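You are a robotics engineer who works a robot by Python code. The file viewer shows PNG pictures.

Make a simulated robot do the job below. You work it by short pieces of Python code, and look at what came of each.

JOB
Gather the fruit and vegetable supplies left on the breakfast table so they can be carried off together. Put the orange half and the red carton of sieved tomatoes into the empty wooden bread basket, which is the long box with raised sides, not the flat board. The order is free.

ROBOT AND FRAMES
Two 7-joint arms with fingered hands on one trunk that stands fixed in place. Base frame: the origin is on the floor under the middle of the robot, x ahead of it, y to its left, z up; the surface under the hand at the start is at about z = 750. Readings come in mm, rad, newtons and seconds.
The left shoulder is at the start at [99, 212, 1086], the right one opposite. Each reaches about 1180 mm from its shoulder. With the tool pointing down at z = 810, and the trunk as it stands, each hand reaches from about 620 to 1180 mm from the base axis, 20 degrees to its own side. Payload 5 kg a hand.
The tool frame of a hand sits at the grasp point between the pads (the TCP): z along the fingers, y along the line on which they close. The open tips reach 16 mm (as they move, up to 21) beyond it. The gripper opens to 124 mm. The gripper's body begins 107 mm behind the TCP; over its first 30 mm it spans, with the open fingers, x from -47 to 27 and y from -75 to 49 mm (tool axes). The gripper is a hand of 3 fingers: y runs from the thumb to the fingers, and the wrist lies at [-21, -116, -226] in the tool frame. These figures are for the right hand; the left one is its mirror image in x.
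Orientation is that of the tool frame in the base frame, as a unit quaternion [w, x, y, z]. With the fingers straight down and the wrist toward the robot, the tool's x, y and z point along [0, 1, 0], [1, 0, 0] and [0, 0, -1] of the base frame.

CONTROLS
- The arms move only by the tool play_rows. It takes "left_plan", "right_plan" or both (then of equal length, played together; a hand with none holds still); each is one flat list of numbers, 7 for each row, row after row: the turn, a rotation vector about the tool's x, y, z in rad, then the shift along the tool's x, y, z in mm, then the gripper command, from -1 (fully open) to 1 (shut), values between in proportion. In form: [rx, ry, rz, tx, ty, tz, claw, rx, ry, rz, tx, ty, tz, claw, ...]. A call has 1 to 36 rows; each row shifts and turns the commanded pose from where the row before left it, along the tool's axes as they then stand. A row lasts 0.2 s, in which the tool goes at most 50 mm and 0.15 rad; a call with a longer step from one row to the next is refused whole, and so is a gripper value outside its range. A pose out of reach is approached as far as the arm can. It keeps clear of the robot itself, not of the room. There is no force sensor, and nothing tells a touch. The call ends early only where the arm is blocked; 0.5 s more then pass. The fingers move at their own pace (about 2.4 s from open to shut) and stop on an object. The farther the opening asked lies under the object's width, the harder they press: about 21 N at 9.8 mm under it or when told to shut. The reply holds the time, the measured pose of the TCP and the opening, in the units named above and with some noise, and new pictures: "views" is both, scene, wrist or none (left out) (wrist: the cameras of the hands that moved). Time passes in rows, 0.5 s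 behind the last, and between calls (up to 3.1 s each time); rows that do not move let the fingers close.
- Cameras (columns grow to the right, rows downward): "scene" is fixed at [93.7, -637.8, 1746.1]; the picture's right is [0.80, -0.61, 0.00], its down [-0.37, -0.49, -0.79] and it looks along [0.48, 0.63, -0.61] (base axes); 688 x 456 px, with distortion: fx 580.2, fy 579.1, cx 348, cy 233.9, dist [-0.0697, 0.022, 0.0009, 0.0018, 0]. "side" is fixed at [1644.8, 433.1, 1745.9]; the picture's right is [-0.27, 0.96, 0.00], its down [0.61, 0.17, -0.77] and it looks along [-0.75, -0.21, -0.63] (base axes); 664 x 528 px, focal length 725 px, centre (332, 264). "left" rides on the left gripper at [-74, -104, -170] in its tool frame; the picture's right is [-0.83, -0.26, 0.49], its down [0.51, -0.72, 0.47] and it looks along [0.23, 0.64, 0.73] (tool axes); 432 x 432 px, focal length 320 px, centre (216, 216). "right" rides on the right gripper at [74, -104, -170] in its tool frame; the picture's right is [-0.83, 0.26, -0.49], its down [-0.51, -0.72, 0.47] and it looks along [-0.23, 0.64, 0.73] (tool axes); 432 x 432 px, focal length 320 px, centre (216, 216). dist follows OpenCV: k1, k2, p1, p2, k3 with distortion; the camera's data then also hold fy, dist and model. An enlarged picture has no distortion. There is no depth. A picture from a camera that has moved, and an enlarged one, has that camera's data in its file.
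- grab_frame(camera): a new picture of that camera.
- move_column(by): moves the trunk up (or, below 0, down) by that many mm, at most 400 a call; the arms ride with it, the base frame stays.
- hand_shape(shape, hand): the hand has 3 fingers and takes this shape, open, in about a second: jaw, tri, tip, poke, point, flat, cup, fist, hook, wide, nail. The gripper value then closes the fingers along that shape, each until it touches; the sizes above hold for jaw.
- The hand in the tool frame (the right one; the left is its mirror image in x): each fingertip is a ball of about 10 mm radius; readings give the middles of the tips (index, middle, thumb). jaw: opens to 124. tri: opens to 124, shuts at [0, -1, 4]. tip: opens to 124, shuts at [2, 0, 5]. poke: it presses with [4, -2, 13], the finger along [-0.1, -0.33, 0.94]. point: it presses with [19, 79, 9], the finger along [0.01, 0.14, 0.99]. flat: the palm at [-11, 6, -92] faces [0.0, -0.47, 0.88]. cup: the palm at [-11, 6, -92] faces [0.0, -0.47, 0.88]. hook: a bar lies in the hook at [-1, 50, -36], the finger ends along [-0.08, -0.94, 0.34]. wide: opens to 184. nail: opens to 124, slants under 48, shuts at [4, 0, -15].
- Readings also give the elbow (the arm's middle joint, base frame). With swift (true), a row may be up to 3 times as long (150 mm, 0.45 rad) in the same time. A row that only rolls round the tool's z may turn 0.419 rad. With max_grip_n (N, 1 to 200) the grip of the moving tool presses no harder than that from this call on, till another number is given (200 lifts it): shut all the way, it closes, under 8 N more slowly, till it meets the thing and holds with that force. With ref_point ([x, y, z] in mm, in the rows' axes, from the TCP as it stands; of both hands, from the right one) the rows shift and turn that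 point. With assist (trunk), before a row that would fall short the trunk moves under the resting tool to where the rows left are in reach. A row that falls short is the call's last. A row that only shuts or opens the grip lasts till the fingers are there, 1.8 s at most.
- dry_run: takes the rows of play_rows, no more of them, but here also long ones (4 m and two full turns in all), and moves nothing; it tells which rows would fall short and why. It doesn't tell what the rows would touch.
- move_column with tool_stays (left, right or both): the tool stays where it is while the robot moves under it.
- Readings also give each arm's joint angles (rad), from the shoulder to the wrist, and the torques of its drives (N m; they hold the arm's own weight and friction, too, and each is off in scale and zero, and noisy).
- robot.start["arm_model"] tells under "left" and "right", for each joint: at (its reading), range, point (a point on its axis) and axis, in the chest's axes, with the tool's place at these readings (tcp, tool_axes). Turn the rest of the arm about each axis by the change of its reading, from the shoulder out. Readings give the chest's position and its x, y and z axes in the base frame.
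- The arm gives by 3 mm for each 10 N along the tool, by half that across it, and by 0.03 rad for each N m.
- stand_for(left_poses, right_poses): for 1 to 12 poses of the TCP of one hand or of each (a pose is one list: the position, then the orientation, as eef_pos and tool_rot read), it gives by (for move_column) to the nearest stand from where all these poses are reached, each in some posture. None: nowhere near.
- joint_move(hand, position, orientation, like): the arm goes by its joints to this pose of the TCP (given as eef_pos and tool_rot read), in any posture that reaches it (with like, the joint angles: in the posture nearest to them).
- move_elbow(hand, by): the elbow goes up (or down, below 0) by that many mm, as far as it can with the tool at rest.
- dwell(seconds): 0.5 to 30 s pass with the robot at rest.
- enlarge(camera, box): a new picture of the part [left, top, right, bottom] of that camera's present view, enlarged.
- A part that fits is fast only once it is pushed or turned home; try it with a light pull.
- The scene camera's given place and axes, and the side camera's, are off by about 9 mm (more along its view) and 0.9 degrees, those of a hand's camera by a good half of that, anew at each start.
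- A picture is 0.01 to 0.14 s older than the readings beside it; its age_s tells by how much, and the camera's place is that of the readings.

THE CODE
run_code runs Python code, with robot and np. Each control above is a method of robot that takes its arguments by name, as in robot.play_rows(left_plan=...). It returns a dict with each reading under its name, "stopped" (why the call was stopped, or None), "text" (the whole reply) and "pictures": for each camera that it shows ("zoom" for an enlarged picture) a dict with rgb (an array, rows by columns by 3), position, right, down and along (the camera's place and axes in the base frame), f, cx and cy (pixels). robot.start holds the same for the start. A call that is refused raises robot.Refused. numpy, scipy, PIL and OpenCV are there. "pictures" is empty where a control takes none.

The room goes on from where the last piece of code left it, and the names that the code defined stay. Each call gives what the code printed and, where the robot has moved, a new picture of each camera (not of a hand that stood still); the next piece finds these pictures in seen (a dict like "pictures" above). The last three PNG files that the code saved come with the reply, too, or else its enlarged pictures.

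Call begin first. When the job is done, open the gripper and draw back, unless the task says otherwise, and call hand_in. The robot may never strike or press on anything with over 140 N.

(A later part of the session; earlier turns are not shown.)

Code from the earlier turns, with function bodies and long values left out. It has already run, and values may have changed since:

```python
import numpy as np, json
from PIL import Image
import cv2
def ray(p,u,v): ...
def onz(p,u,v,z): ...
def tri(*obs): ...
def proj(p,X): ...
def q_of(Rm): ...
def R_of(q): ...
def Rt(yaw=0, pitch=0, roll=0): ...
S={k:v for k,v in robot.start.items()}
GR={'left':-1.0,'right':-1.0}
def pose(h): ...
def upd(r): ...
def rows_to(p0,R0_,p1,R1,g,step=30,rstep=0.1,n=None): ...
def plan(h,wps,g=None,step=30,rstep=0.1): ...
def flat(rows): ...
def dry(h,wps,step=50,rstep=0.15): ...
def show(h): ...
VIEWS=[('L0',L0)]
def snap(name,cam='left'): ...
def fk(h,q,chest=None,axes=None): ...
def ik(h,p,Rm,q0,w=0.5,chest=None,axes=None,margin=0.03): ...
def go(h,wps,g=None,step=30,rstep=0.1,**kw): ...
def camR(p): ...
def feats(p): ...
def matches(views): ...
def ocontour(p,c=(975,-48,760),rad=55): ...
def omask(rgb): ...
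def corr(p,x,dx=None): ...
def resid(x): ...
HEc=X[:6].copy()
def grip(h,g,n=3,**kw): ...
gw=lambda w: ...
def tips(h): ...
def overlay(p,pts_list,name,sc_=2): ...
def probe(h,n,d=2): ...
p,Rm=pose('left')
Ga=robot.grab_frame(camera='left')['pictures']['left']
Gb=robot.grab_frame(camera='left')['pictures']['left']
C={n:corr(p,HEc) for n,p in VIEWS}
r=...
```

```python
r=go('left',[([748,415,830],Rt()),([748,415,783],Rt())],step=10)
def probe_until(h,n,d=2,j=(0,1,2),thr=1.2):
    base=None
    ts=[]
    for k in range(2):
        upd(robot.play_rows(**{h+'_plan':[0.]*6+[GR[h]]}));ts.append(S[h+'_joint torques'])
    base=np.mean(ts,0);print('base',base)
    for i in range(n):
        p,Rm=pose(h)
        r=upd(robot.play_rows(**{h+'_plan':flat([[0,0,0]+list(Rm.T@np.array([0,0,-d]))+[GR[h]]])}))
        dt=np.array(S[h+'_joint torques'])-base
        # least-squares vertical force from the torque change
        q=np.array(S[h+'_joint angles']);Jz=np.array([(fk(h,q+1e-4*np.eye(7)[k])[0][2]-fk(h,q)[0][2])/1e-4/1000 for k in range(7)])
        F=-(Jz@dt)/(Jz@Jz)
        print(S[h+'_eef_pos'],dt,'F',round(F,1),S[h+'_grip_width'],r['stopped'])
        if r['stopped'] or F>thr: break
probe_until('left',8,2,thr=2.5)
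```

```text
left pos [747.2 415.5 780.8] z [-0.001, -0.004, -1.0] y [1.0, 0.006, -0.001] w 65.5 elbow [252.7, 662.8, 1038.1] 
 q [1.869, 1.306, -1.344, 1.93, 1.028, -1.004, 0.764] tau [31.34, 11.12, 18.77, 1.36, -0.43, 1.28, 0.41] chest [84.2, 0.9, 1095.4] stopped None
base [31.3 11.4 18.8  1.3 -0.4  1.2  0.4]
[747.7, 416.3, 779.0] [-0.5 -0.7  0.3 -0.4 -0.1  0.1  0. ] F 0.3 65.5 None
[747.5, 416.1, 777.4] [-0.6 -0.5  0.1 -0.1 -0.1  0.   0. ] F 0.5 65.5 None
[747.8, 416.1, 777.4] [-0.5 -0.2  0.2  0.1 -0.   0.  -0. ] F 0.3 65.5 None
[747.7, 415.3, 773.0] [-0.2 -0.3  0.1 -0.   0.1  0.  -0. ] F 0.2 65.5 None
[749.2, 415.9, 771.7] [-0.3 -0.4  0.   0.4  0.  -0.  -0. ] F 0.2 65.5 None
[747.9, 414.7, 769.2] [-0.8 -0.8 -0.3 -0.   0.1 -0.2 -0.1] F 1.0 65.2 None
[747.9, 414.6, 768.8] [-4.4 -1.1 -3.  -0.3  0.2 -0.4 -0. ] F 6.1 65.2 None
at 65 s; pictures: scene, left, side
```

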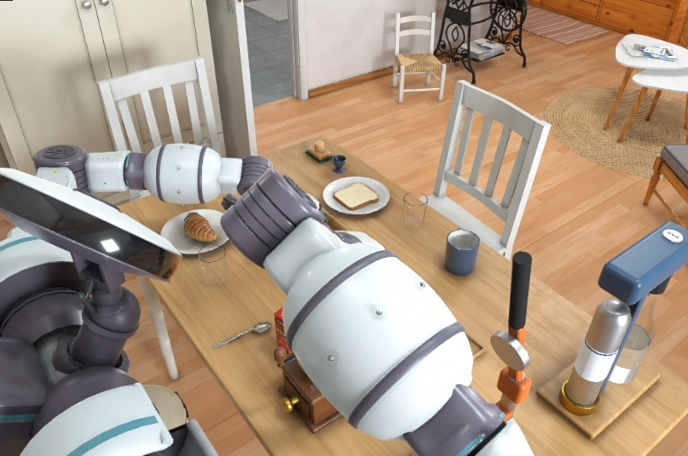

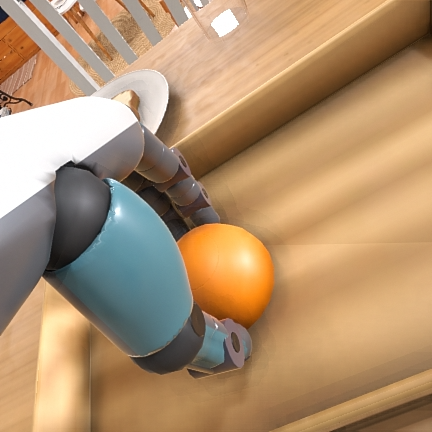

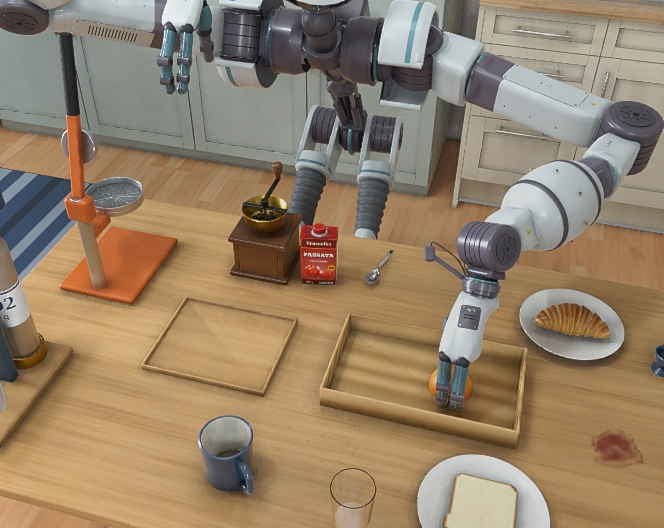

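```python
probe('left',1,-2.5)
grip('left',gw(92),n=3)
p,Rm=pose('left')
r=go('left',[(p+[0,0,40],None)],step=8)
r=go('left',[([748,400,960],Rt())],step=25)
```

```text
[747.9, 414.6, 769.1] [29.79, 11.41, 17.78, 1.76, -0.14, 0.94, 0.31] [[-7.9, 41.9, 5.8], [15.4, 39.7, 5.0], [-0.2, -46.1, 2.9]] None
w 91.3 [[-8.2, 54.9, 3.8], [15.4, 56.1, 4.4], [0.4, -56.4, 2.4]] [748.0, 414.7, 768.9]
left pos [747.9 415.7 811.2] z [0.0, -0.003, -1.0] y [1.0, 0.006, -0.0] w 91.3 elbow [250.6, 662.2, 1047.0] 
 q [1.888, 1.307, -1.318, 1.937, 1.061, -1.042, 0.745] tau [30.63, 10.39, 18.32, 0.95, -0.24, 1.04, 0.34] chest [82.8, -0.3, 1098.7] stopped None
left pos [746.4 398.5 959.9] z [-0.006, 0.0, -1.0] y [1.0, -0.001, -0.006] w 91.2 elbow [275.3, 656.0, 1076.5] 
 q [2.08, 1.265, -1.206, 1.937, 1.23, -1.307, 0.674] tau [31.21, 4.34, 17.82, -1.26, -0.23, 1.13, 0.32] chest [82.5, -0.4, 1096.8] stopped None
at 71 s; pictures: scene, left, side
```

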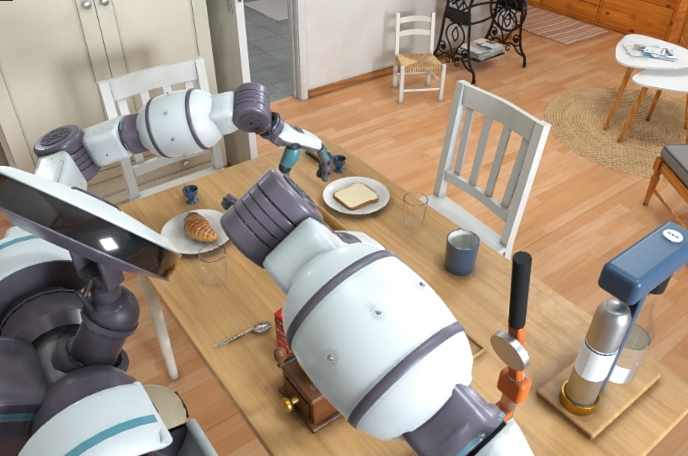

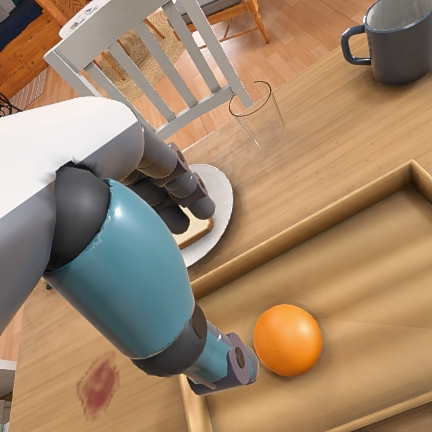

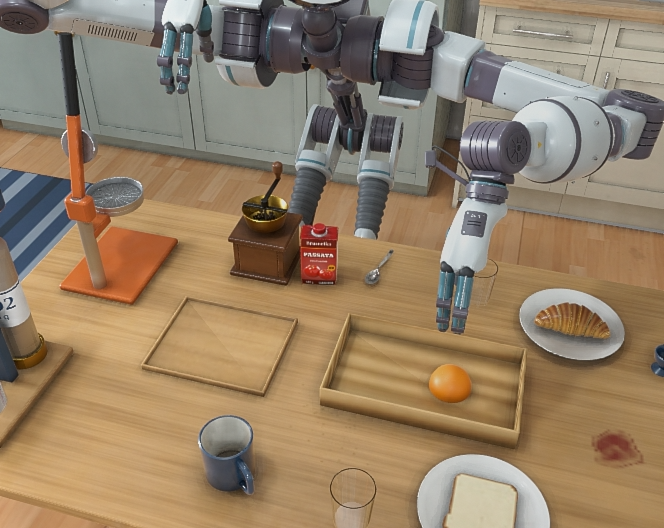

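```python
r=upd(robot.move_column(by=200));print(r['text'])
dry('left',[([600,200,1050],Rt()),([517,96,980],Rt()),([517,96,840],Rt())])
```

```text
t: 73.7
left_eef_pos: [748.7, 399.5, 1155.6]
left_tool_rot: [-0.003, 0.708, 0.706, 0.001]
left_grip_width: 91.2
left_shape: jaw
left_fingertips: [[-8.2, 54.9, 3.8], [15.4, 56.1, 4.4], [0.4, -56.4, 2.4]]
left_joint angles: [1.459, 1.072, -0.679, 1.833, 1.073, -1.501, 0.543]
left_joint torques: [36.19, 14.68, 16.85, 2.95, -0.17, 1.3, 0.34]
left_elbow: [287.4, 623.0, 1187.0]
right_eef_pos: [452.0, -170.6, 1350.6]
right_tool_rot: [-0.001, 0.707, 0.707, -0.004]
right_grip_width: 123.8
right_shape: jaw
right_fingertips: [[9.3, 71.5, 3.5], [-15.1, 71.0, 4.6], [0.0, -71.5, 2.0]]
right_joint angles: [2.145, 0.923, -0.841, 2.396, -1.508, 2.009, -1.758]
right_joint torques: [25.35, -3.64, 12.45, -9.77, -1.46, -0.11, -0.1]
right_elbow: [360.5, -578.2, 1363.5]
trunk travel left (down, up): [-475.0, 88.0]
chest position: [41.8, 0.4, 1292.7]
chest axes: [[0.9204, -0.0001, -0.3909], [0.0001, 1.0, -0.0002], [0.3909, 0.0002, 0.9204]]
13 every row is in reach
left fingertips at the last pose, as now bent (base frame): [[573.0, 86.0, 839.0], [574.0, 109.0, 839.0], [461.0, 94.0, 841.0]]
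at 74 s; pictures: scene, right, left, side
```

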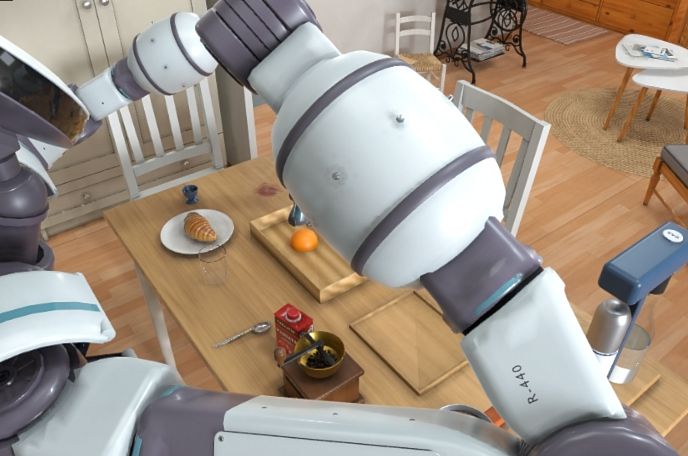

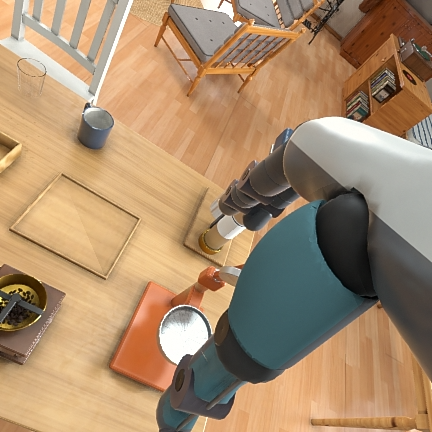

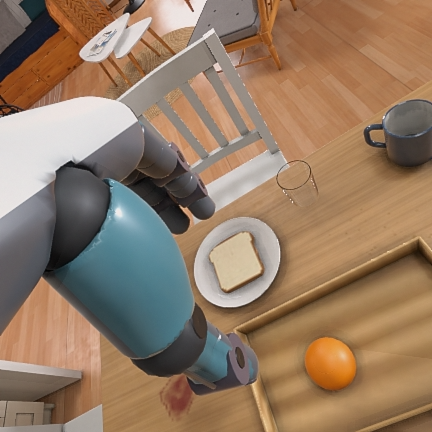

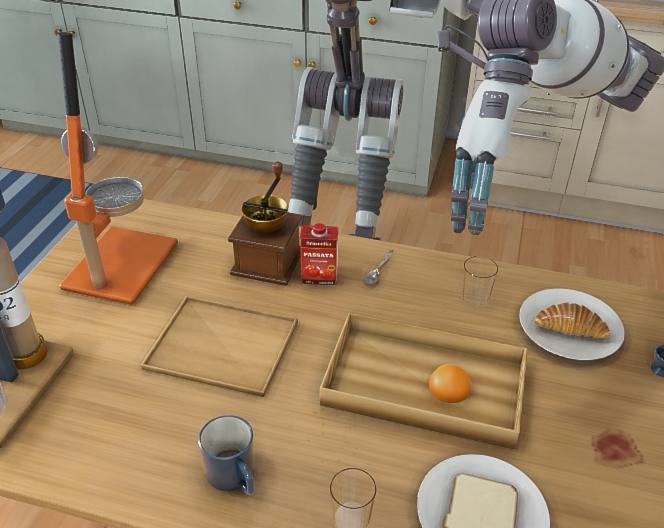

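```python
for name,wp in [('K1',([600,250,1030],Rt(-40))),('K2',([510,200,985],Rt(-40))),('K3',([510,110,985],Rt(0)))]:
    r=go('left',[wp],step=25)
    snap(name)
```

```text
left pos [ 599.1  251.3 1034.9] z [0.004, 0.002, -1.0] y [0.768, -0.641, 0.002] w 91.2 elbow [221.2, 648.2, 1158.3] 
 q [1.161, 1.183, -0.695, 2.201, 1.288, -1.178, 0.182] tau [28.5, 18.77, 16.02, 2.27, 0.21, 1.42, 0.59] chest [40.7, 0.1, 1293.2] stopped None
left pos [509.8 198.  984.7] z [0.004, -0.005, -1.0] y [0.768, -0.641, 0.006] w 91.2 elbow [190.2, 654.0, 1152.5] 
 q [1.016, 1.222, -0.731, 2.429, 1.082, -1.122, 0.401] tau [23.03, 19.69, 13.59, 4.02, 0.12, 1.24, 0.41] chest [40.6, 0.2, 1293.2] stopped None
NOTE ['left hand out of reach, approached as far as the arm can: row 6 (row 6: joint 4 at its end (1 is at the shoulder); short by 12.0 mm and 0.105 rad)']
STOP None
left pos [513.3 132.4 983.8] z [-0.01, -0.0, -1.0] y [0.98, -0.197, -0.01] w 91.2 elbow [278.6, 575.1, 1058.2] 
 q [1.096, 0.909, -0.834, 2.51, 0.677, -1.639, 1.016] tau [27.46, 12.62, 11.77, 5.1, -0.77, 1.0, 0.35] chest [40.4, 0.3, 1291.8] stopped None
at 79 s; pictures: scene, left, side, K1.png, K2.png, K3.png
```

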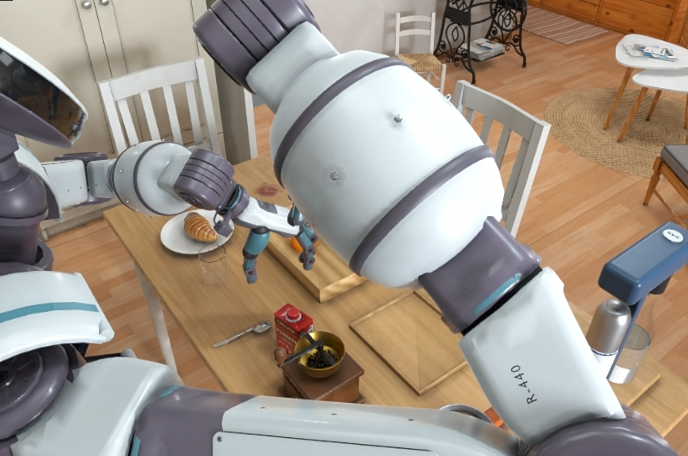

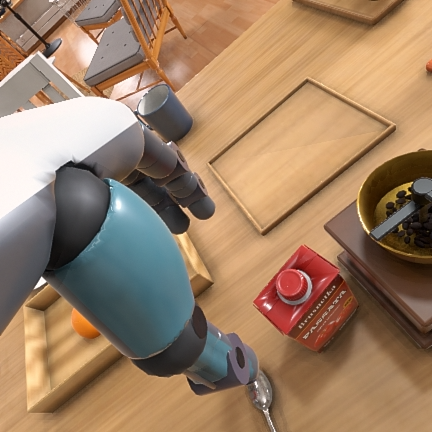

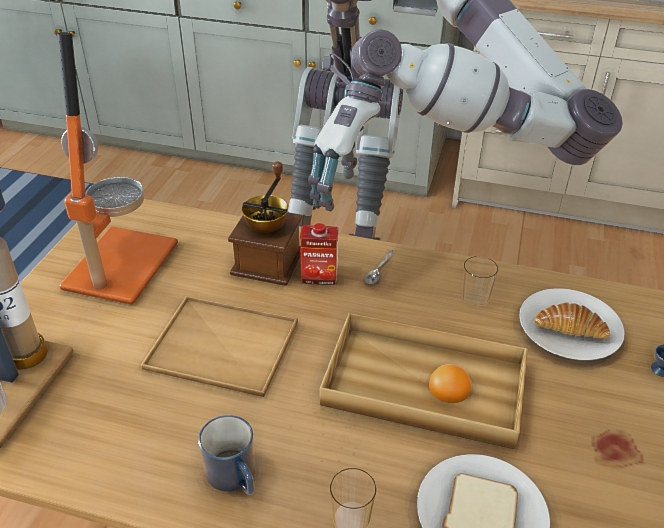

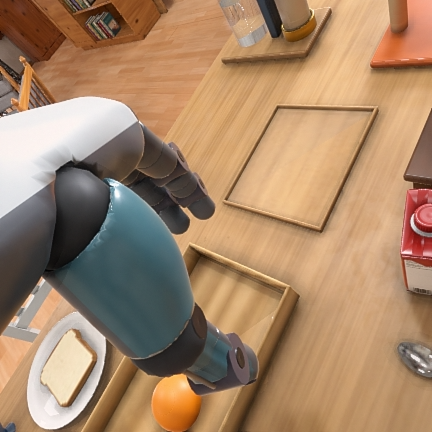

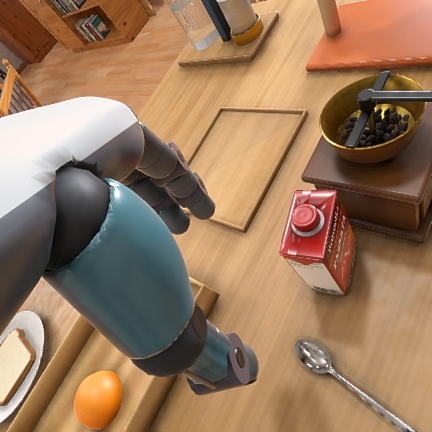

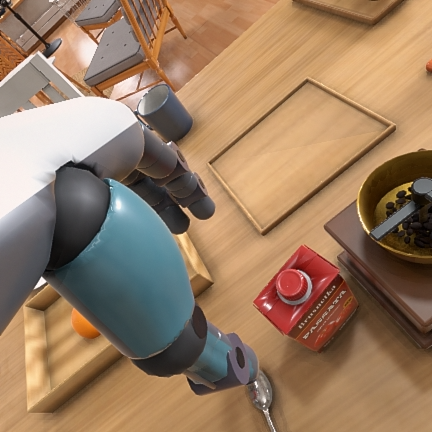

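```python
V=dict(VIEWS);C={n:corr(p,HEc) for n,p in VIEWS}
def crop(p,box,k,name):
    l,t,r_,b=box;im=cv2.resize(p['rgb'][t:b,l:r_],None,fx=k,fy=k,interpolation=cv2.INTER_CUBIC)
    for u in range((l+9)//10*10,r_,10):
        cv2.line(im,((u-l)*k,0),((u-l)*k,8),(0,0,0),1)
        if u%20==0: cv2.putText(im,str(u),((u-l)*k-12,20),0,0.4,(0,0,0),1)
    for v in range((t+9)//10*10,b,10):
        cv2.line(im,(0,(v-t)*k),(8,(v-t)*k),(0,0,0),1)
        if v%20==0: cv2.putText(im,str(v),(10,(v-t)*k+4),0,0.4,(0,0,0),1)
    Image.fromarray(im).save(name)
crop(V['K2'],(260,140,420,300),5,'a.png')
crop(V['K3'],(240,200,400,360),5,'b.png')
print('cap',tri((C['K2'],305,216),(C['K3'],291,283),(C['K1'],426,215)))
```

```text
cap (array([520.7, 102.4, 883.7]), array([2. , 1.3, 1.6]))
at 79 s; pictures: a.png, b.png
```

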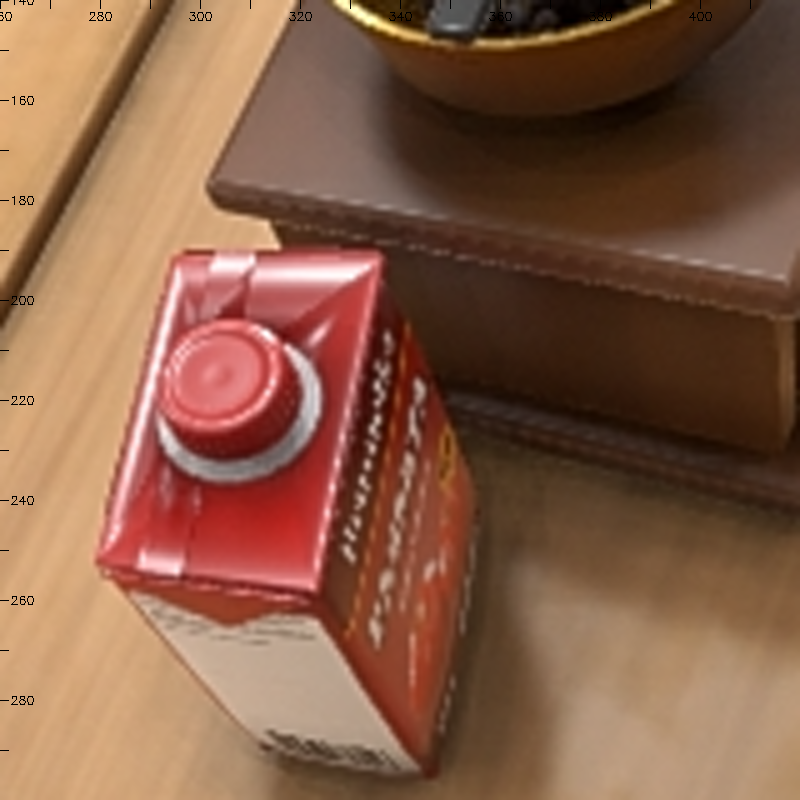

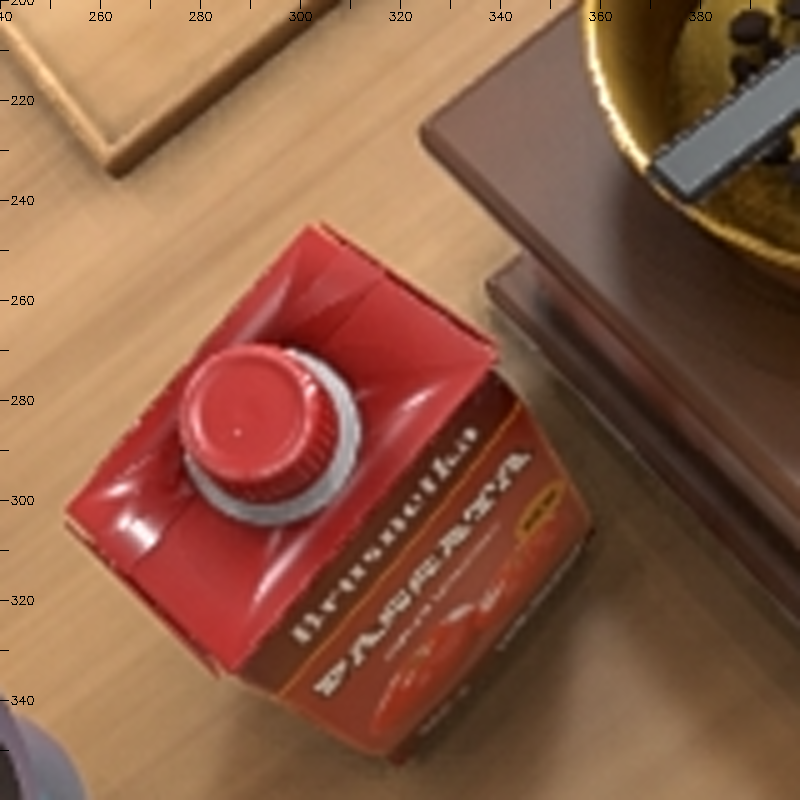

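```python
k2=lambda x,y:(C['K2'],260+x/5,140+y/5);k3=lambda x,y:(C['K3'],240+x/5,200+y/5)
cs=[]
for n,a,b in [('far right',(175,253),(316,224)),('near right',(383,251),(498,355)),('near left',(320,594),(228,673)),('far left',(98,567),(67,517))]:
    Xp,e=tri(k2(*a),k3(*b));cs.append(Xp);print(n,Xp,e)
cs=np.array(cs);print('centre',cs.mean(0),[round(np.linalg.norm(cs[i]-cs[(i+1)%4]),1) for i in range(4)])
d=(cs[3]-cs[0])+(cs[2]-cs[1]);print('long axis yaw from +y',np.degrees(np.arctan2(-d[0],d[1])))
print('bottom near-left',tri(k2(433,778),k3(400,768)),'bottom near right',onz(*k3(595,530),750))
print('cap',tri(k2(218,372),k3(243,412)))
print('grinder top corner',tri(k2(208,183),k3(422,132)))
print('grinder near top corner',onz(*k2(790,283),850))
print('hub',tri((C['K2'],367,95),(C['K3'],423,187)))
print('bar end',tri((C['K2'],351,146),(C['K3'],373.5,236)))
print('spoon bowl',onz(C['K2'],313,355,755),'handle',onz(C['K2'],410,428,755))
```

```text
far right [546.   72.9 877.1] [0.1 0.1]
near right [503.4  64.7 880.6] [0.3 0.3]
near left [488.3 134.  878.2] [1.1 1.1]
far left [529.4 143.5 877.9] [0.2 0.2]
centre [516.8 103.8 878.5] [np.float64(43.5), np.float64(70.9), np.float64(42.1), np.float64(72.5)]
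long axis yaw from +y 12.752555769795658
bottom near-left (array([489.4, 133.5, 758.6]), array([0.1, 0.1])) bottom near right [507.4  65.  750. ]
cap (array([516.5, 104.2, 894.8]), array([0.5, 0.5]))
grinder top corner (array([557.8,  43.9, 857.7]), array([0.1, 0.1]))
grinder near top corner [441.5  38.3 850. ]
hub (array([498.3, -15.4, 923.1]), array([0.8, 0.8]))
bar end (array([499.1,  29.5, 905.2]), array([0.8, 0.8]))
spoon bowl [498.4 211.9 755. ] handle [394.1 226.5 755. ]
at 79 s; pictures: none, as the robot has not moved
```

```python
Rc=Rt(12.7);cc=np.array([517,103.5,0])-2*Rc[:,0]
print(cc)
dry('left',[([530,120,960],Rt(0)),(cc+[0,0,930],Rc),(cc+[0,0,840],Rc),(cc+[0,0,930],Rc),([640,200,930],Rc),([748,285,930],Rt()),([748,285,843],Rt())])
r=go('left',[([530,120,960],Rt(0)),(cc+[0,0,930],Rc)],step=15,rstep=0.06)
K4=snap('K4')
overlay(corr(K4,HEc),[tips('left'),cs],'c.png')
r=robot.enlarge(camera='side',box=[220,120,400,300]); Image.fromarray(r['pictures']['zoom']['rgb']).save('a.png')
r=robot.enlarge(camera='scene',box=[190,220,390,400]); Image.fromarray(r['pictures']['zoom']['rgb']).save('b.png')
```

```text
[517.4 101.5   0. ]
17 every row is in reach
left fingertips at the last pose, as now bent (base frame): [[803.0, 277.0, 840.0], [804.0, 301.0, 840.0], [691.0, 285.0, 842.0]]
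left pos [516.  103.  932.2] z [0.006, -0.002, -1.0] y [0.976, 0.216, 0.005] w 91.2 elbow [306.3, 502.9, 989.0] 
 q [1.042, 0.707, -0.97, 2.459, 0.34, -1.944, 1.356] tau [28.29, 9.51, 10.8, 7.38, -1.0, 0.41, 0.35] chest [41.1, 0.7, 1291.6] stopped None
at 81 s; pictures: scene, left, side, c.png, a.png, b.png
```

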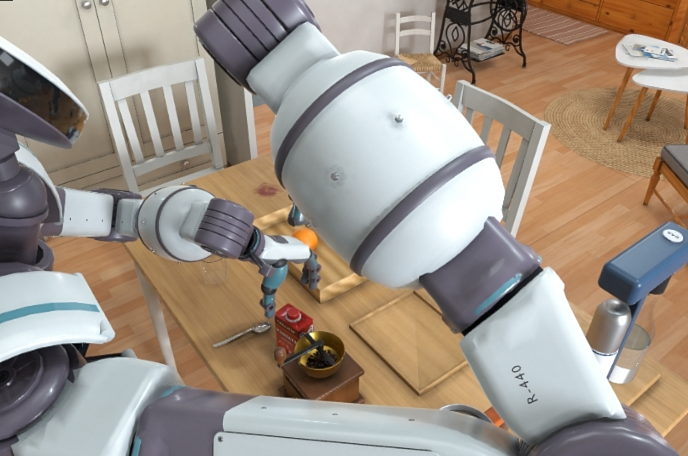

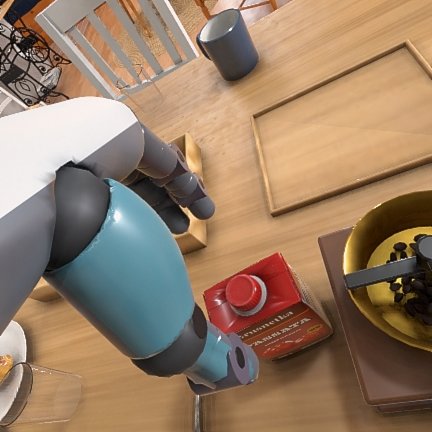

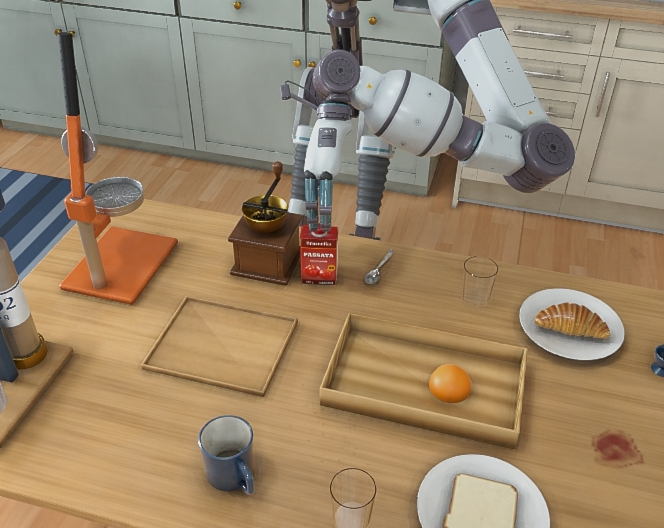

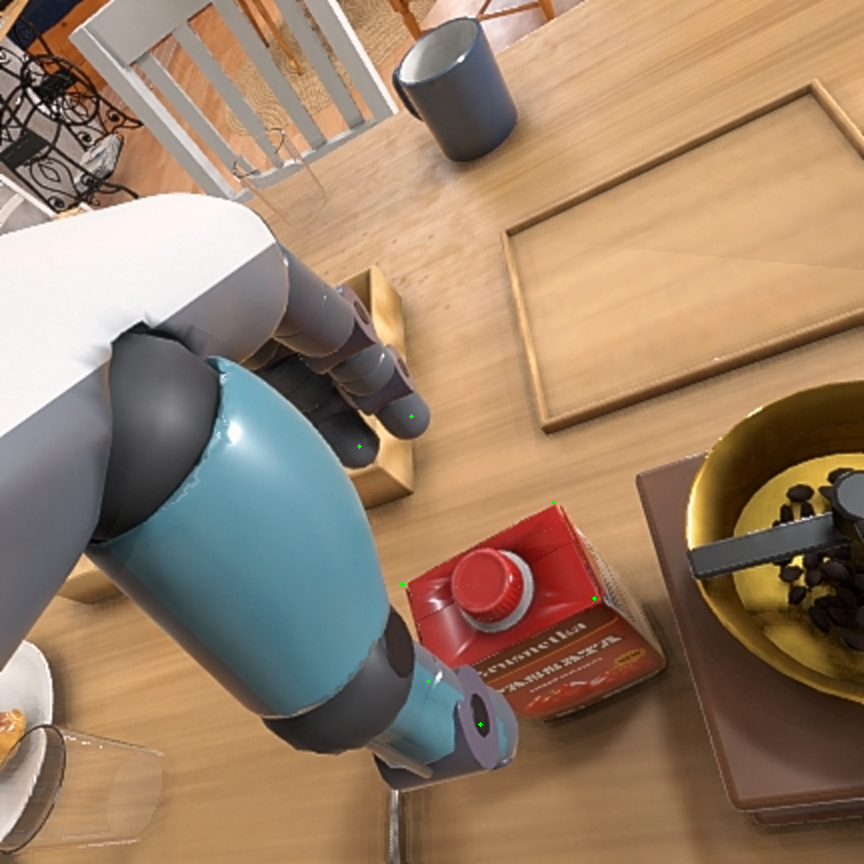

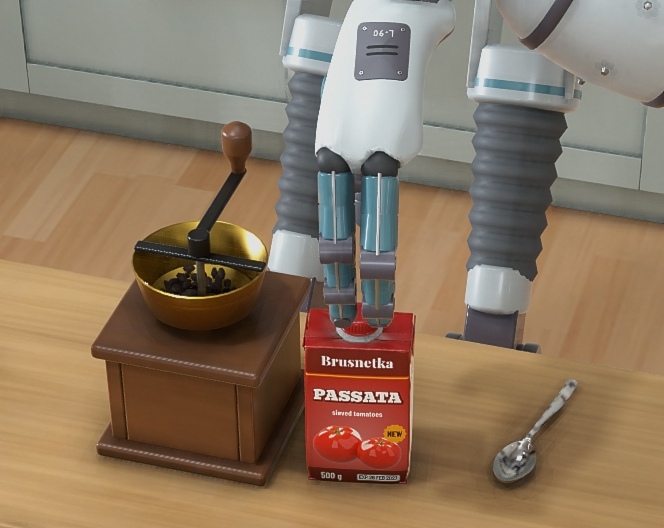

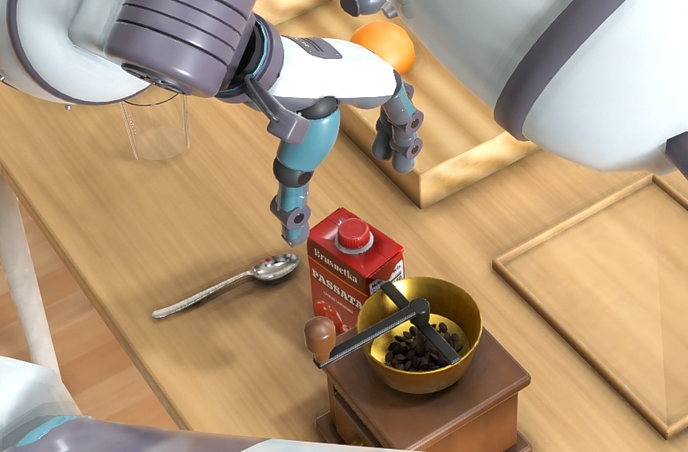

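```python
r=upd(robot.move_elbow(hand='left',by=110));show('left')
r=go('left',[(cc+[0,0,875],Rc)],step=10)
r=robot.enlarge(camera='side',box=[220,120,400,300]); Image.fromarray(r['pictures']['zoom']['rgb']).save('a.png')
r=robot.enlarge(camera='scene',box=[190,220,390,400]); Image.fromarray(r['pictures']['zoom']['rgb']).save('b.png')
```

```text
left pos [515.9 103.4 932. ] z [0.007, -0.001, -1.0] y [0.977, 0.214, 0.007] w 91.2 elbow [358.8, 536.3, 1102.1] 
 q [1.395, 0.819, -1.346, 2.459, 0.504, -1.824, 1.639] tau [30.89, 8.04, 13.18, 6.15, -0.97, 0.21, 0.36] chest [40.9, 1.0, 1291.6] stopped None
left pos [520.  103.  874.1] z [-0.006, 0.002, -1.0] y [0.975, 0.222, -0.005] w 91.2 elbow [345.6, 531.4, 1076.2] 
 q [1.325, 0.812, -1.408, 2.388, 0.398, -1.751, 1.644] tau [29.79, 8.48, 12.64, 7.85, -1.08, 0.19, 0.41] chest [41.7, -0.3, 1292.4] stopped None
at 84 s; pictures: scene, left, side, a.png, b.png
```

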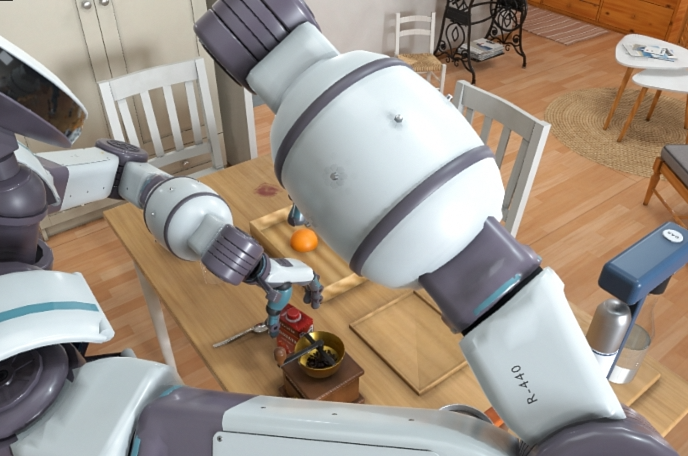

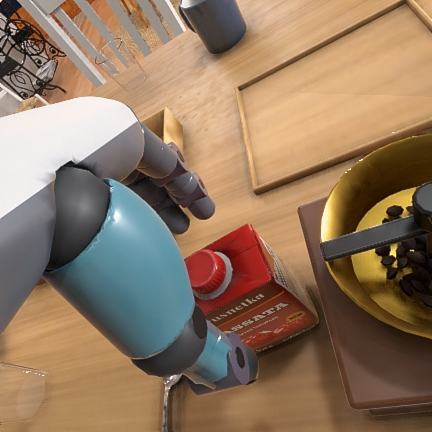

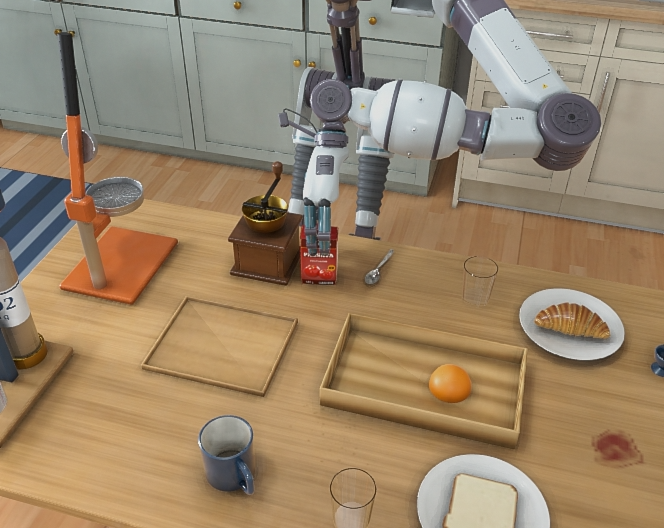

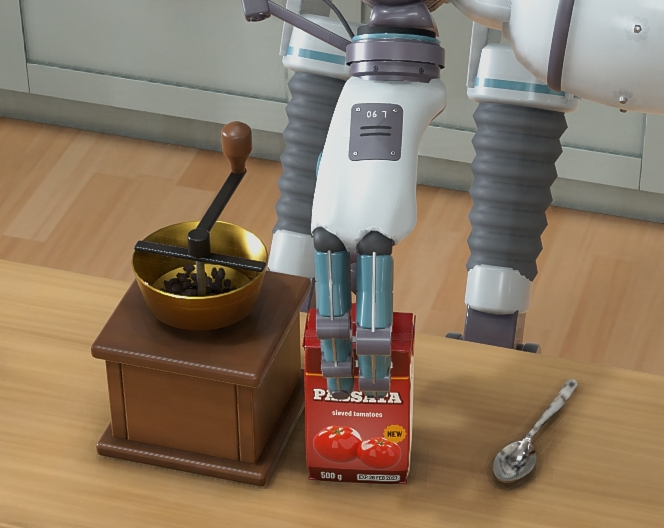

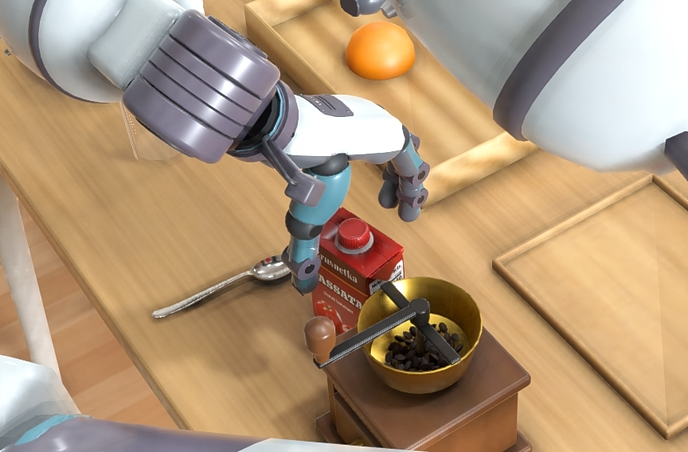

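```python
r=go('left',[(cc+[0,0,844],Rc)],step=8)
grip('left',gw(60),n=2)
K5=snap('K5')
overlay(corr(K5,HEc),[tips('left'),cs],'c.png')
r=robot.enlarge(camera='side',box=[220,120,400,300]); Image.fromarray(r['pictures']['zoom']['rgb']).save('a.png')
r=robot.enlarge(camera='scene',box=[220,260,370,390]); Image.fromarray(r['pictures']['zoom']['rgb']).save('b.png')
```

```text
left pos [513.1  99.1 846.2] z [0.002, -0.001, -1.0] y [0.975, 0.222, 0.001] w 91.2 elbow [335.3, 535.8, 1066.7] 
 q [1.283, 0.815, -1.447, 2.367, 0.326, -1.709, 1.663] tau [30.14, 8.39, 12.48, 7.84, -1.05, 0.02, 0.39] chest [39.6, 0.8, 1294.3] stopped None
w 59.1 [[-8.2, 39.1, 5.1], [15.1, 39.7, 5.7], [0.3, -40.8, 3.8]] [513.3, 98.9, 846.3]
at 87 s; pictures: scene, left, side, c.png, a.png, b.png
```

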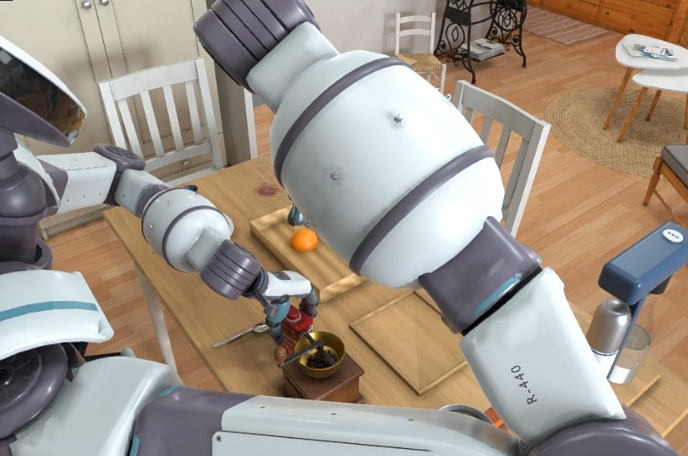

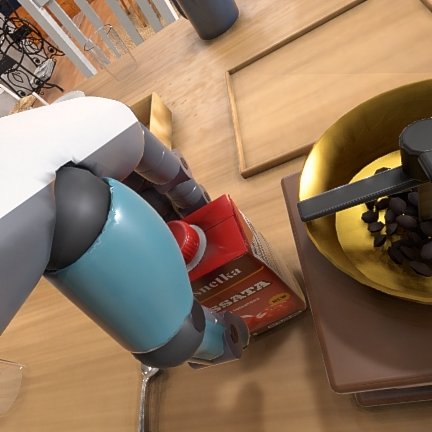

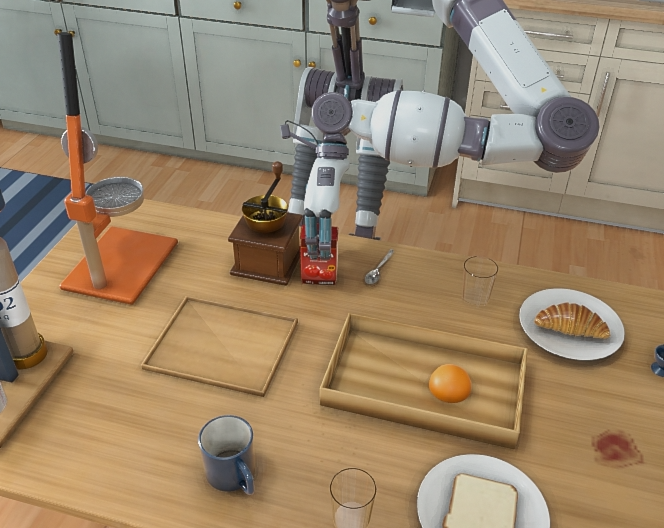

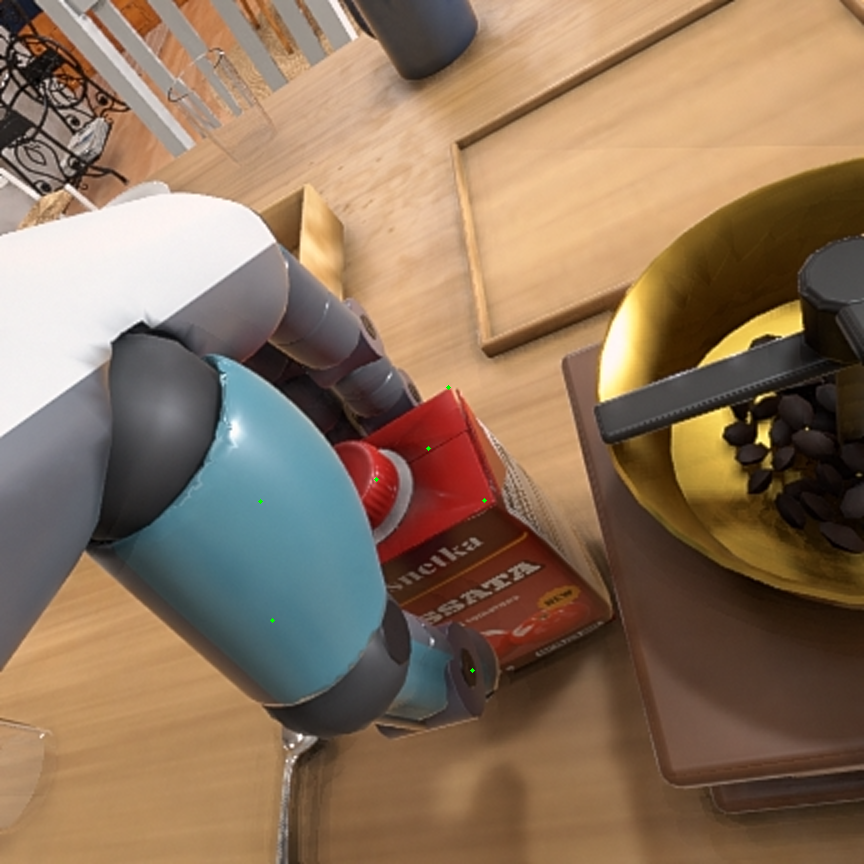

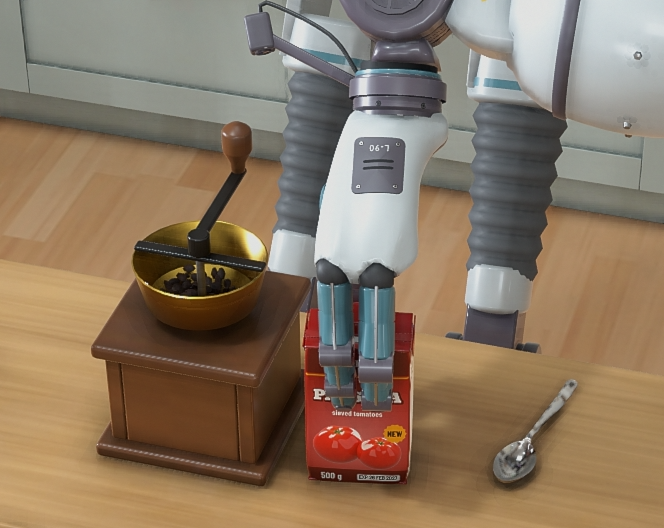

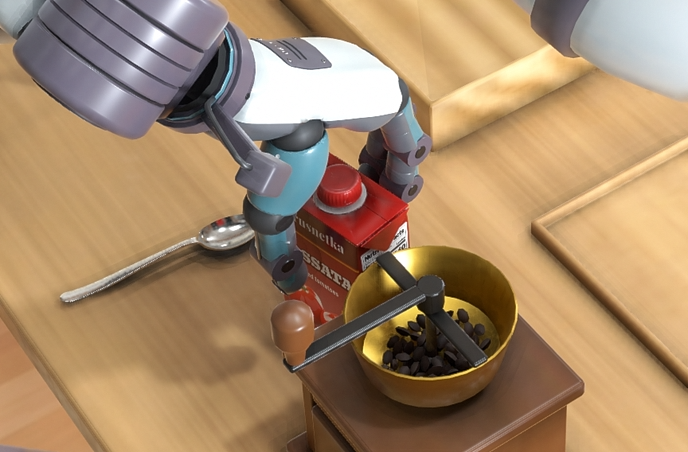

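```python
r=go('left',[(cc+[-0.5,-0.5,843],Rc)],step=4)
grip('left',1.0,n=4,max_grip_n=20);show('left')
pg,Rg2=pose('left');tau_g=np.array(S['left_joint torques'])
Ga=robot.grab_frame(camera='left')['pictures']['left']
r=go('left',[(pg+[0,2,15],None)],step=3)
upd(robot.dwell(seconds=1));print(S['left_grip_width'],S['left_fingertips'])
Gb=robot.grab_frame(camera='left')['pictures']['left']
Image.fromarray(np.hstack([Ga['rgb'],Gb['rgb']])).save('c.png')
r=robot.enlarge(camera='side',box=[220,120,400,300]); Image.fromarray(r['pictures']['zoom']['rgb']).save('a.png')
r=robot.enlarge(camera='scene',box=[220,260,370,390]); Image.fromarray(r['pictures']['zoom']['rgb']).save('b.png')
```

```text
left pos [519.3 101.  842. ] z [0.002, -0.001, -1.0] y [0.975, 0.222, 0.001] w 59.7 elbow [335.3, 535.8, 1066.7] 
 q [1.281, 0.815, -1.445, 2.354, 0.328, -1.698, 1.656] tau [30.33, 8.27, 12.54, 8.1, -1.0, 0.05, 0.36] chest [39.8, 0.8, 1294.3] stopped None
w 40.2 [[-8.8, 27.6, 5.3], [15.2, 29.5, 4.8], [0.1, -33.4, 4.6]] [519.1, 101.9, 842.8]
left pos [519.1 101.9 842.8] z [0.002, -0.001, -1.0] y [0.975, 0.222, 0.001] w 40.2 elbow [335.3, 535.8, 1066.7] 
 q [1.281, 0.815, -1.445, 2.353, 0.326, -1.696, 1.656] tau [29.8, 7.53, 12.03, 8.75, -0.66, 0.19, 0.32] chest [39.9, 0.7, 1294.3] stopped None
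left pos [520.6 104.3 856.2] z [0.003, -0.002, -1.0] y [0.975, 0.222, 0.002] w 39.1 elbow [334.5, 539.2, 1069.0] 
 q [1.293, 0.82, -1.422, 2.37, 0.353, -1.712, 1.646] tau [32.62, 8.13, 14.46, 9.13, -1.6, 0.08, 0.39] chest [40.1, 0.7, 1294.3] stopped None
39.1 [[-8.8, 27.6, 5.3], [16.0, 29.2, 5.2], [0.1, -33.4, 4.6]]
at 92 s; pictures: scene, left, side, c.png, a.png, b.png
```

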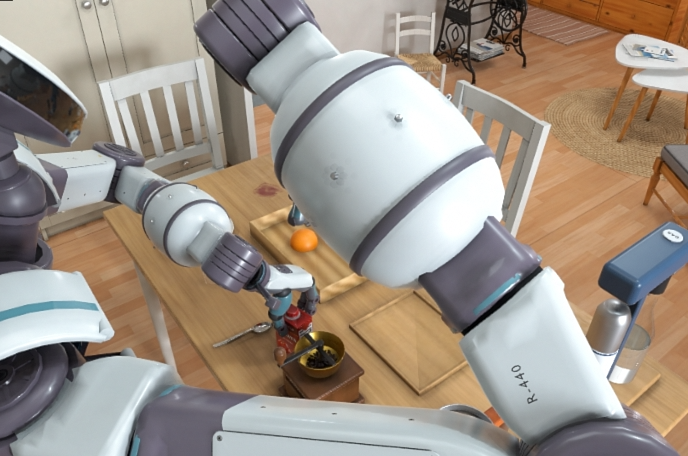

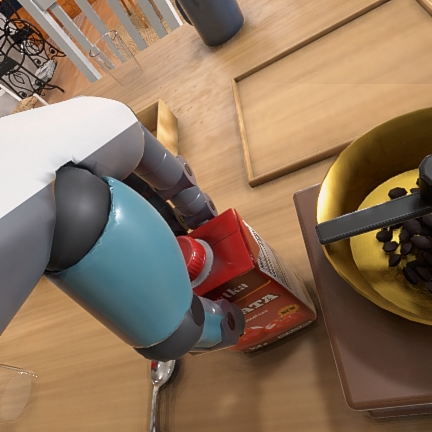

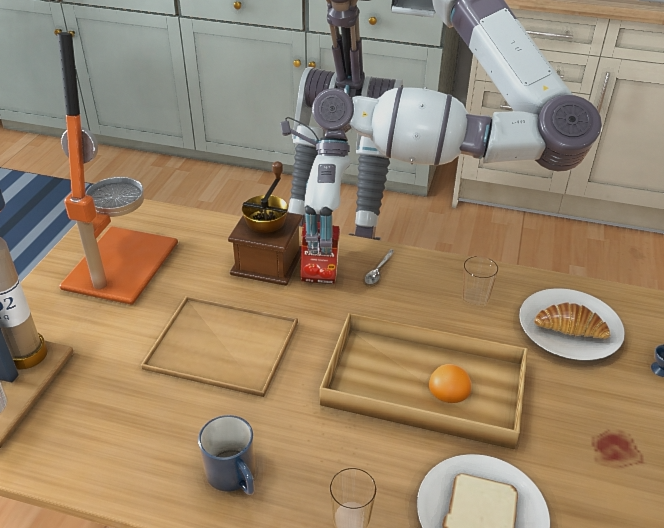

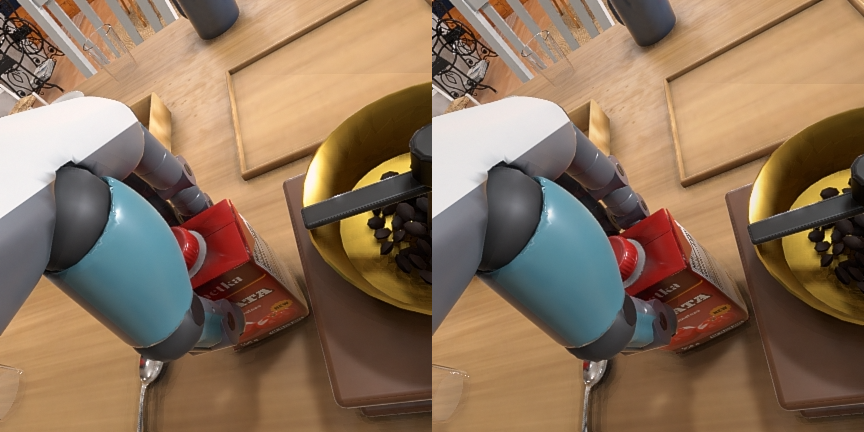

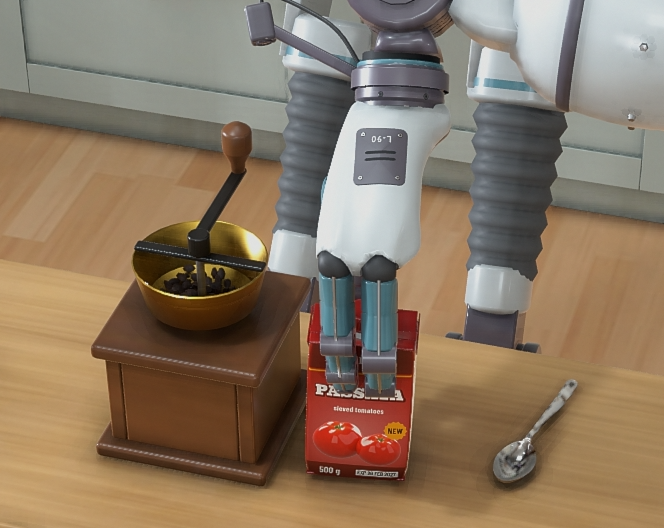

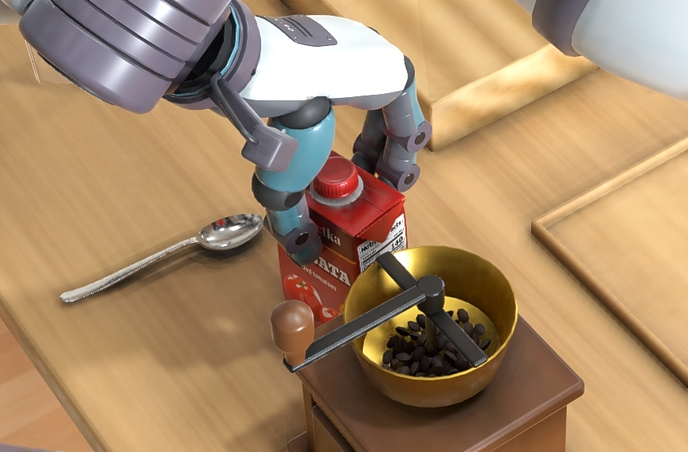

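```python
za=robot.enlarge(camera='left',box=[170,170,350,350])['pictures']['zoom']
upd(robot.dwell(seconds=4));print(S['left_grip_width'],S['left_fingertips'],S['left_joint torques'])
zb=robot.enlarge(camera='left',box=[170,170,350,350])['pictures']['zoom']
Image.fromarray(np.hstack([za['rgb'],zb['rgb']])).save('c.png')
zs=robot.enlarge(camera='side',box=[270,200,370,300])['pictures']['zoom']; Image.fromarray(zs['rgb']).save('a.png')
zc=robot.enlarge(camera='scene',box=[250,280,340,370])['pictures']['zoom']; Image.fromarray(zc['rgb']).save('b.png')
```

```text
39.2 [[-8.8, 27.6, 5.3], [14.1, 28.5, 4.3], [0.1, -33.4, 4.6]] [32.31, 8.33, 14.73, 9.09, -1.67, 0.18, 0.39]
at 96 s; pictures: scene, side, c.png, a.png, b.png
```

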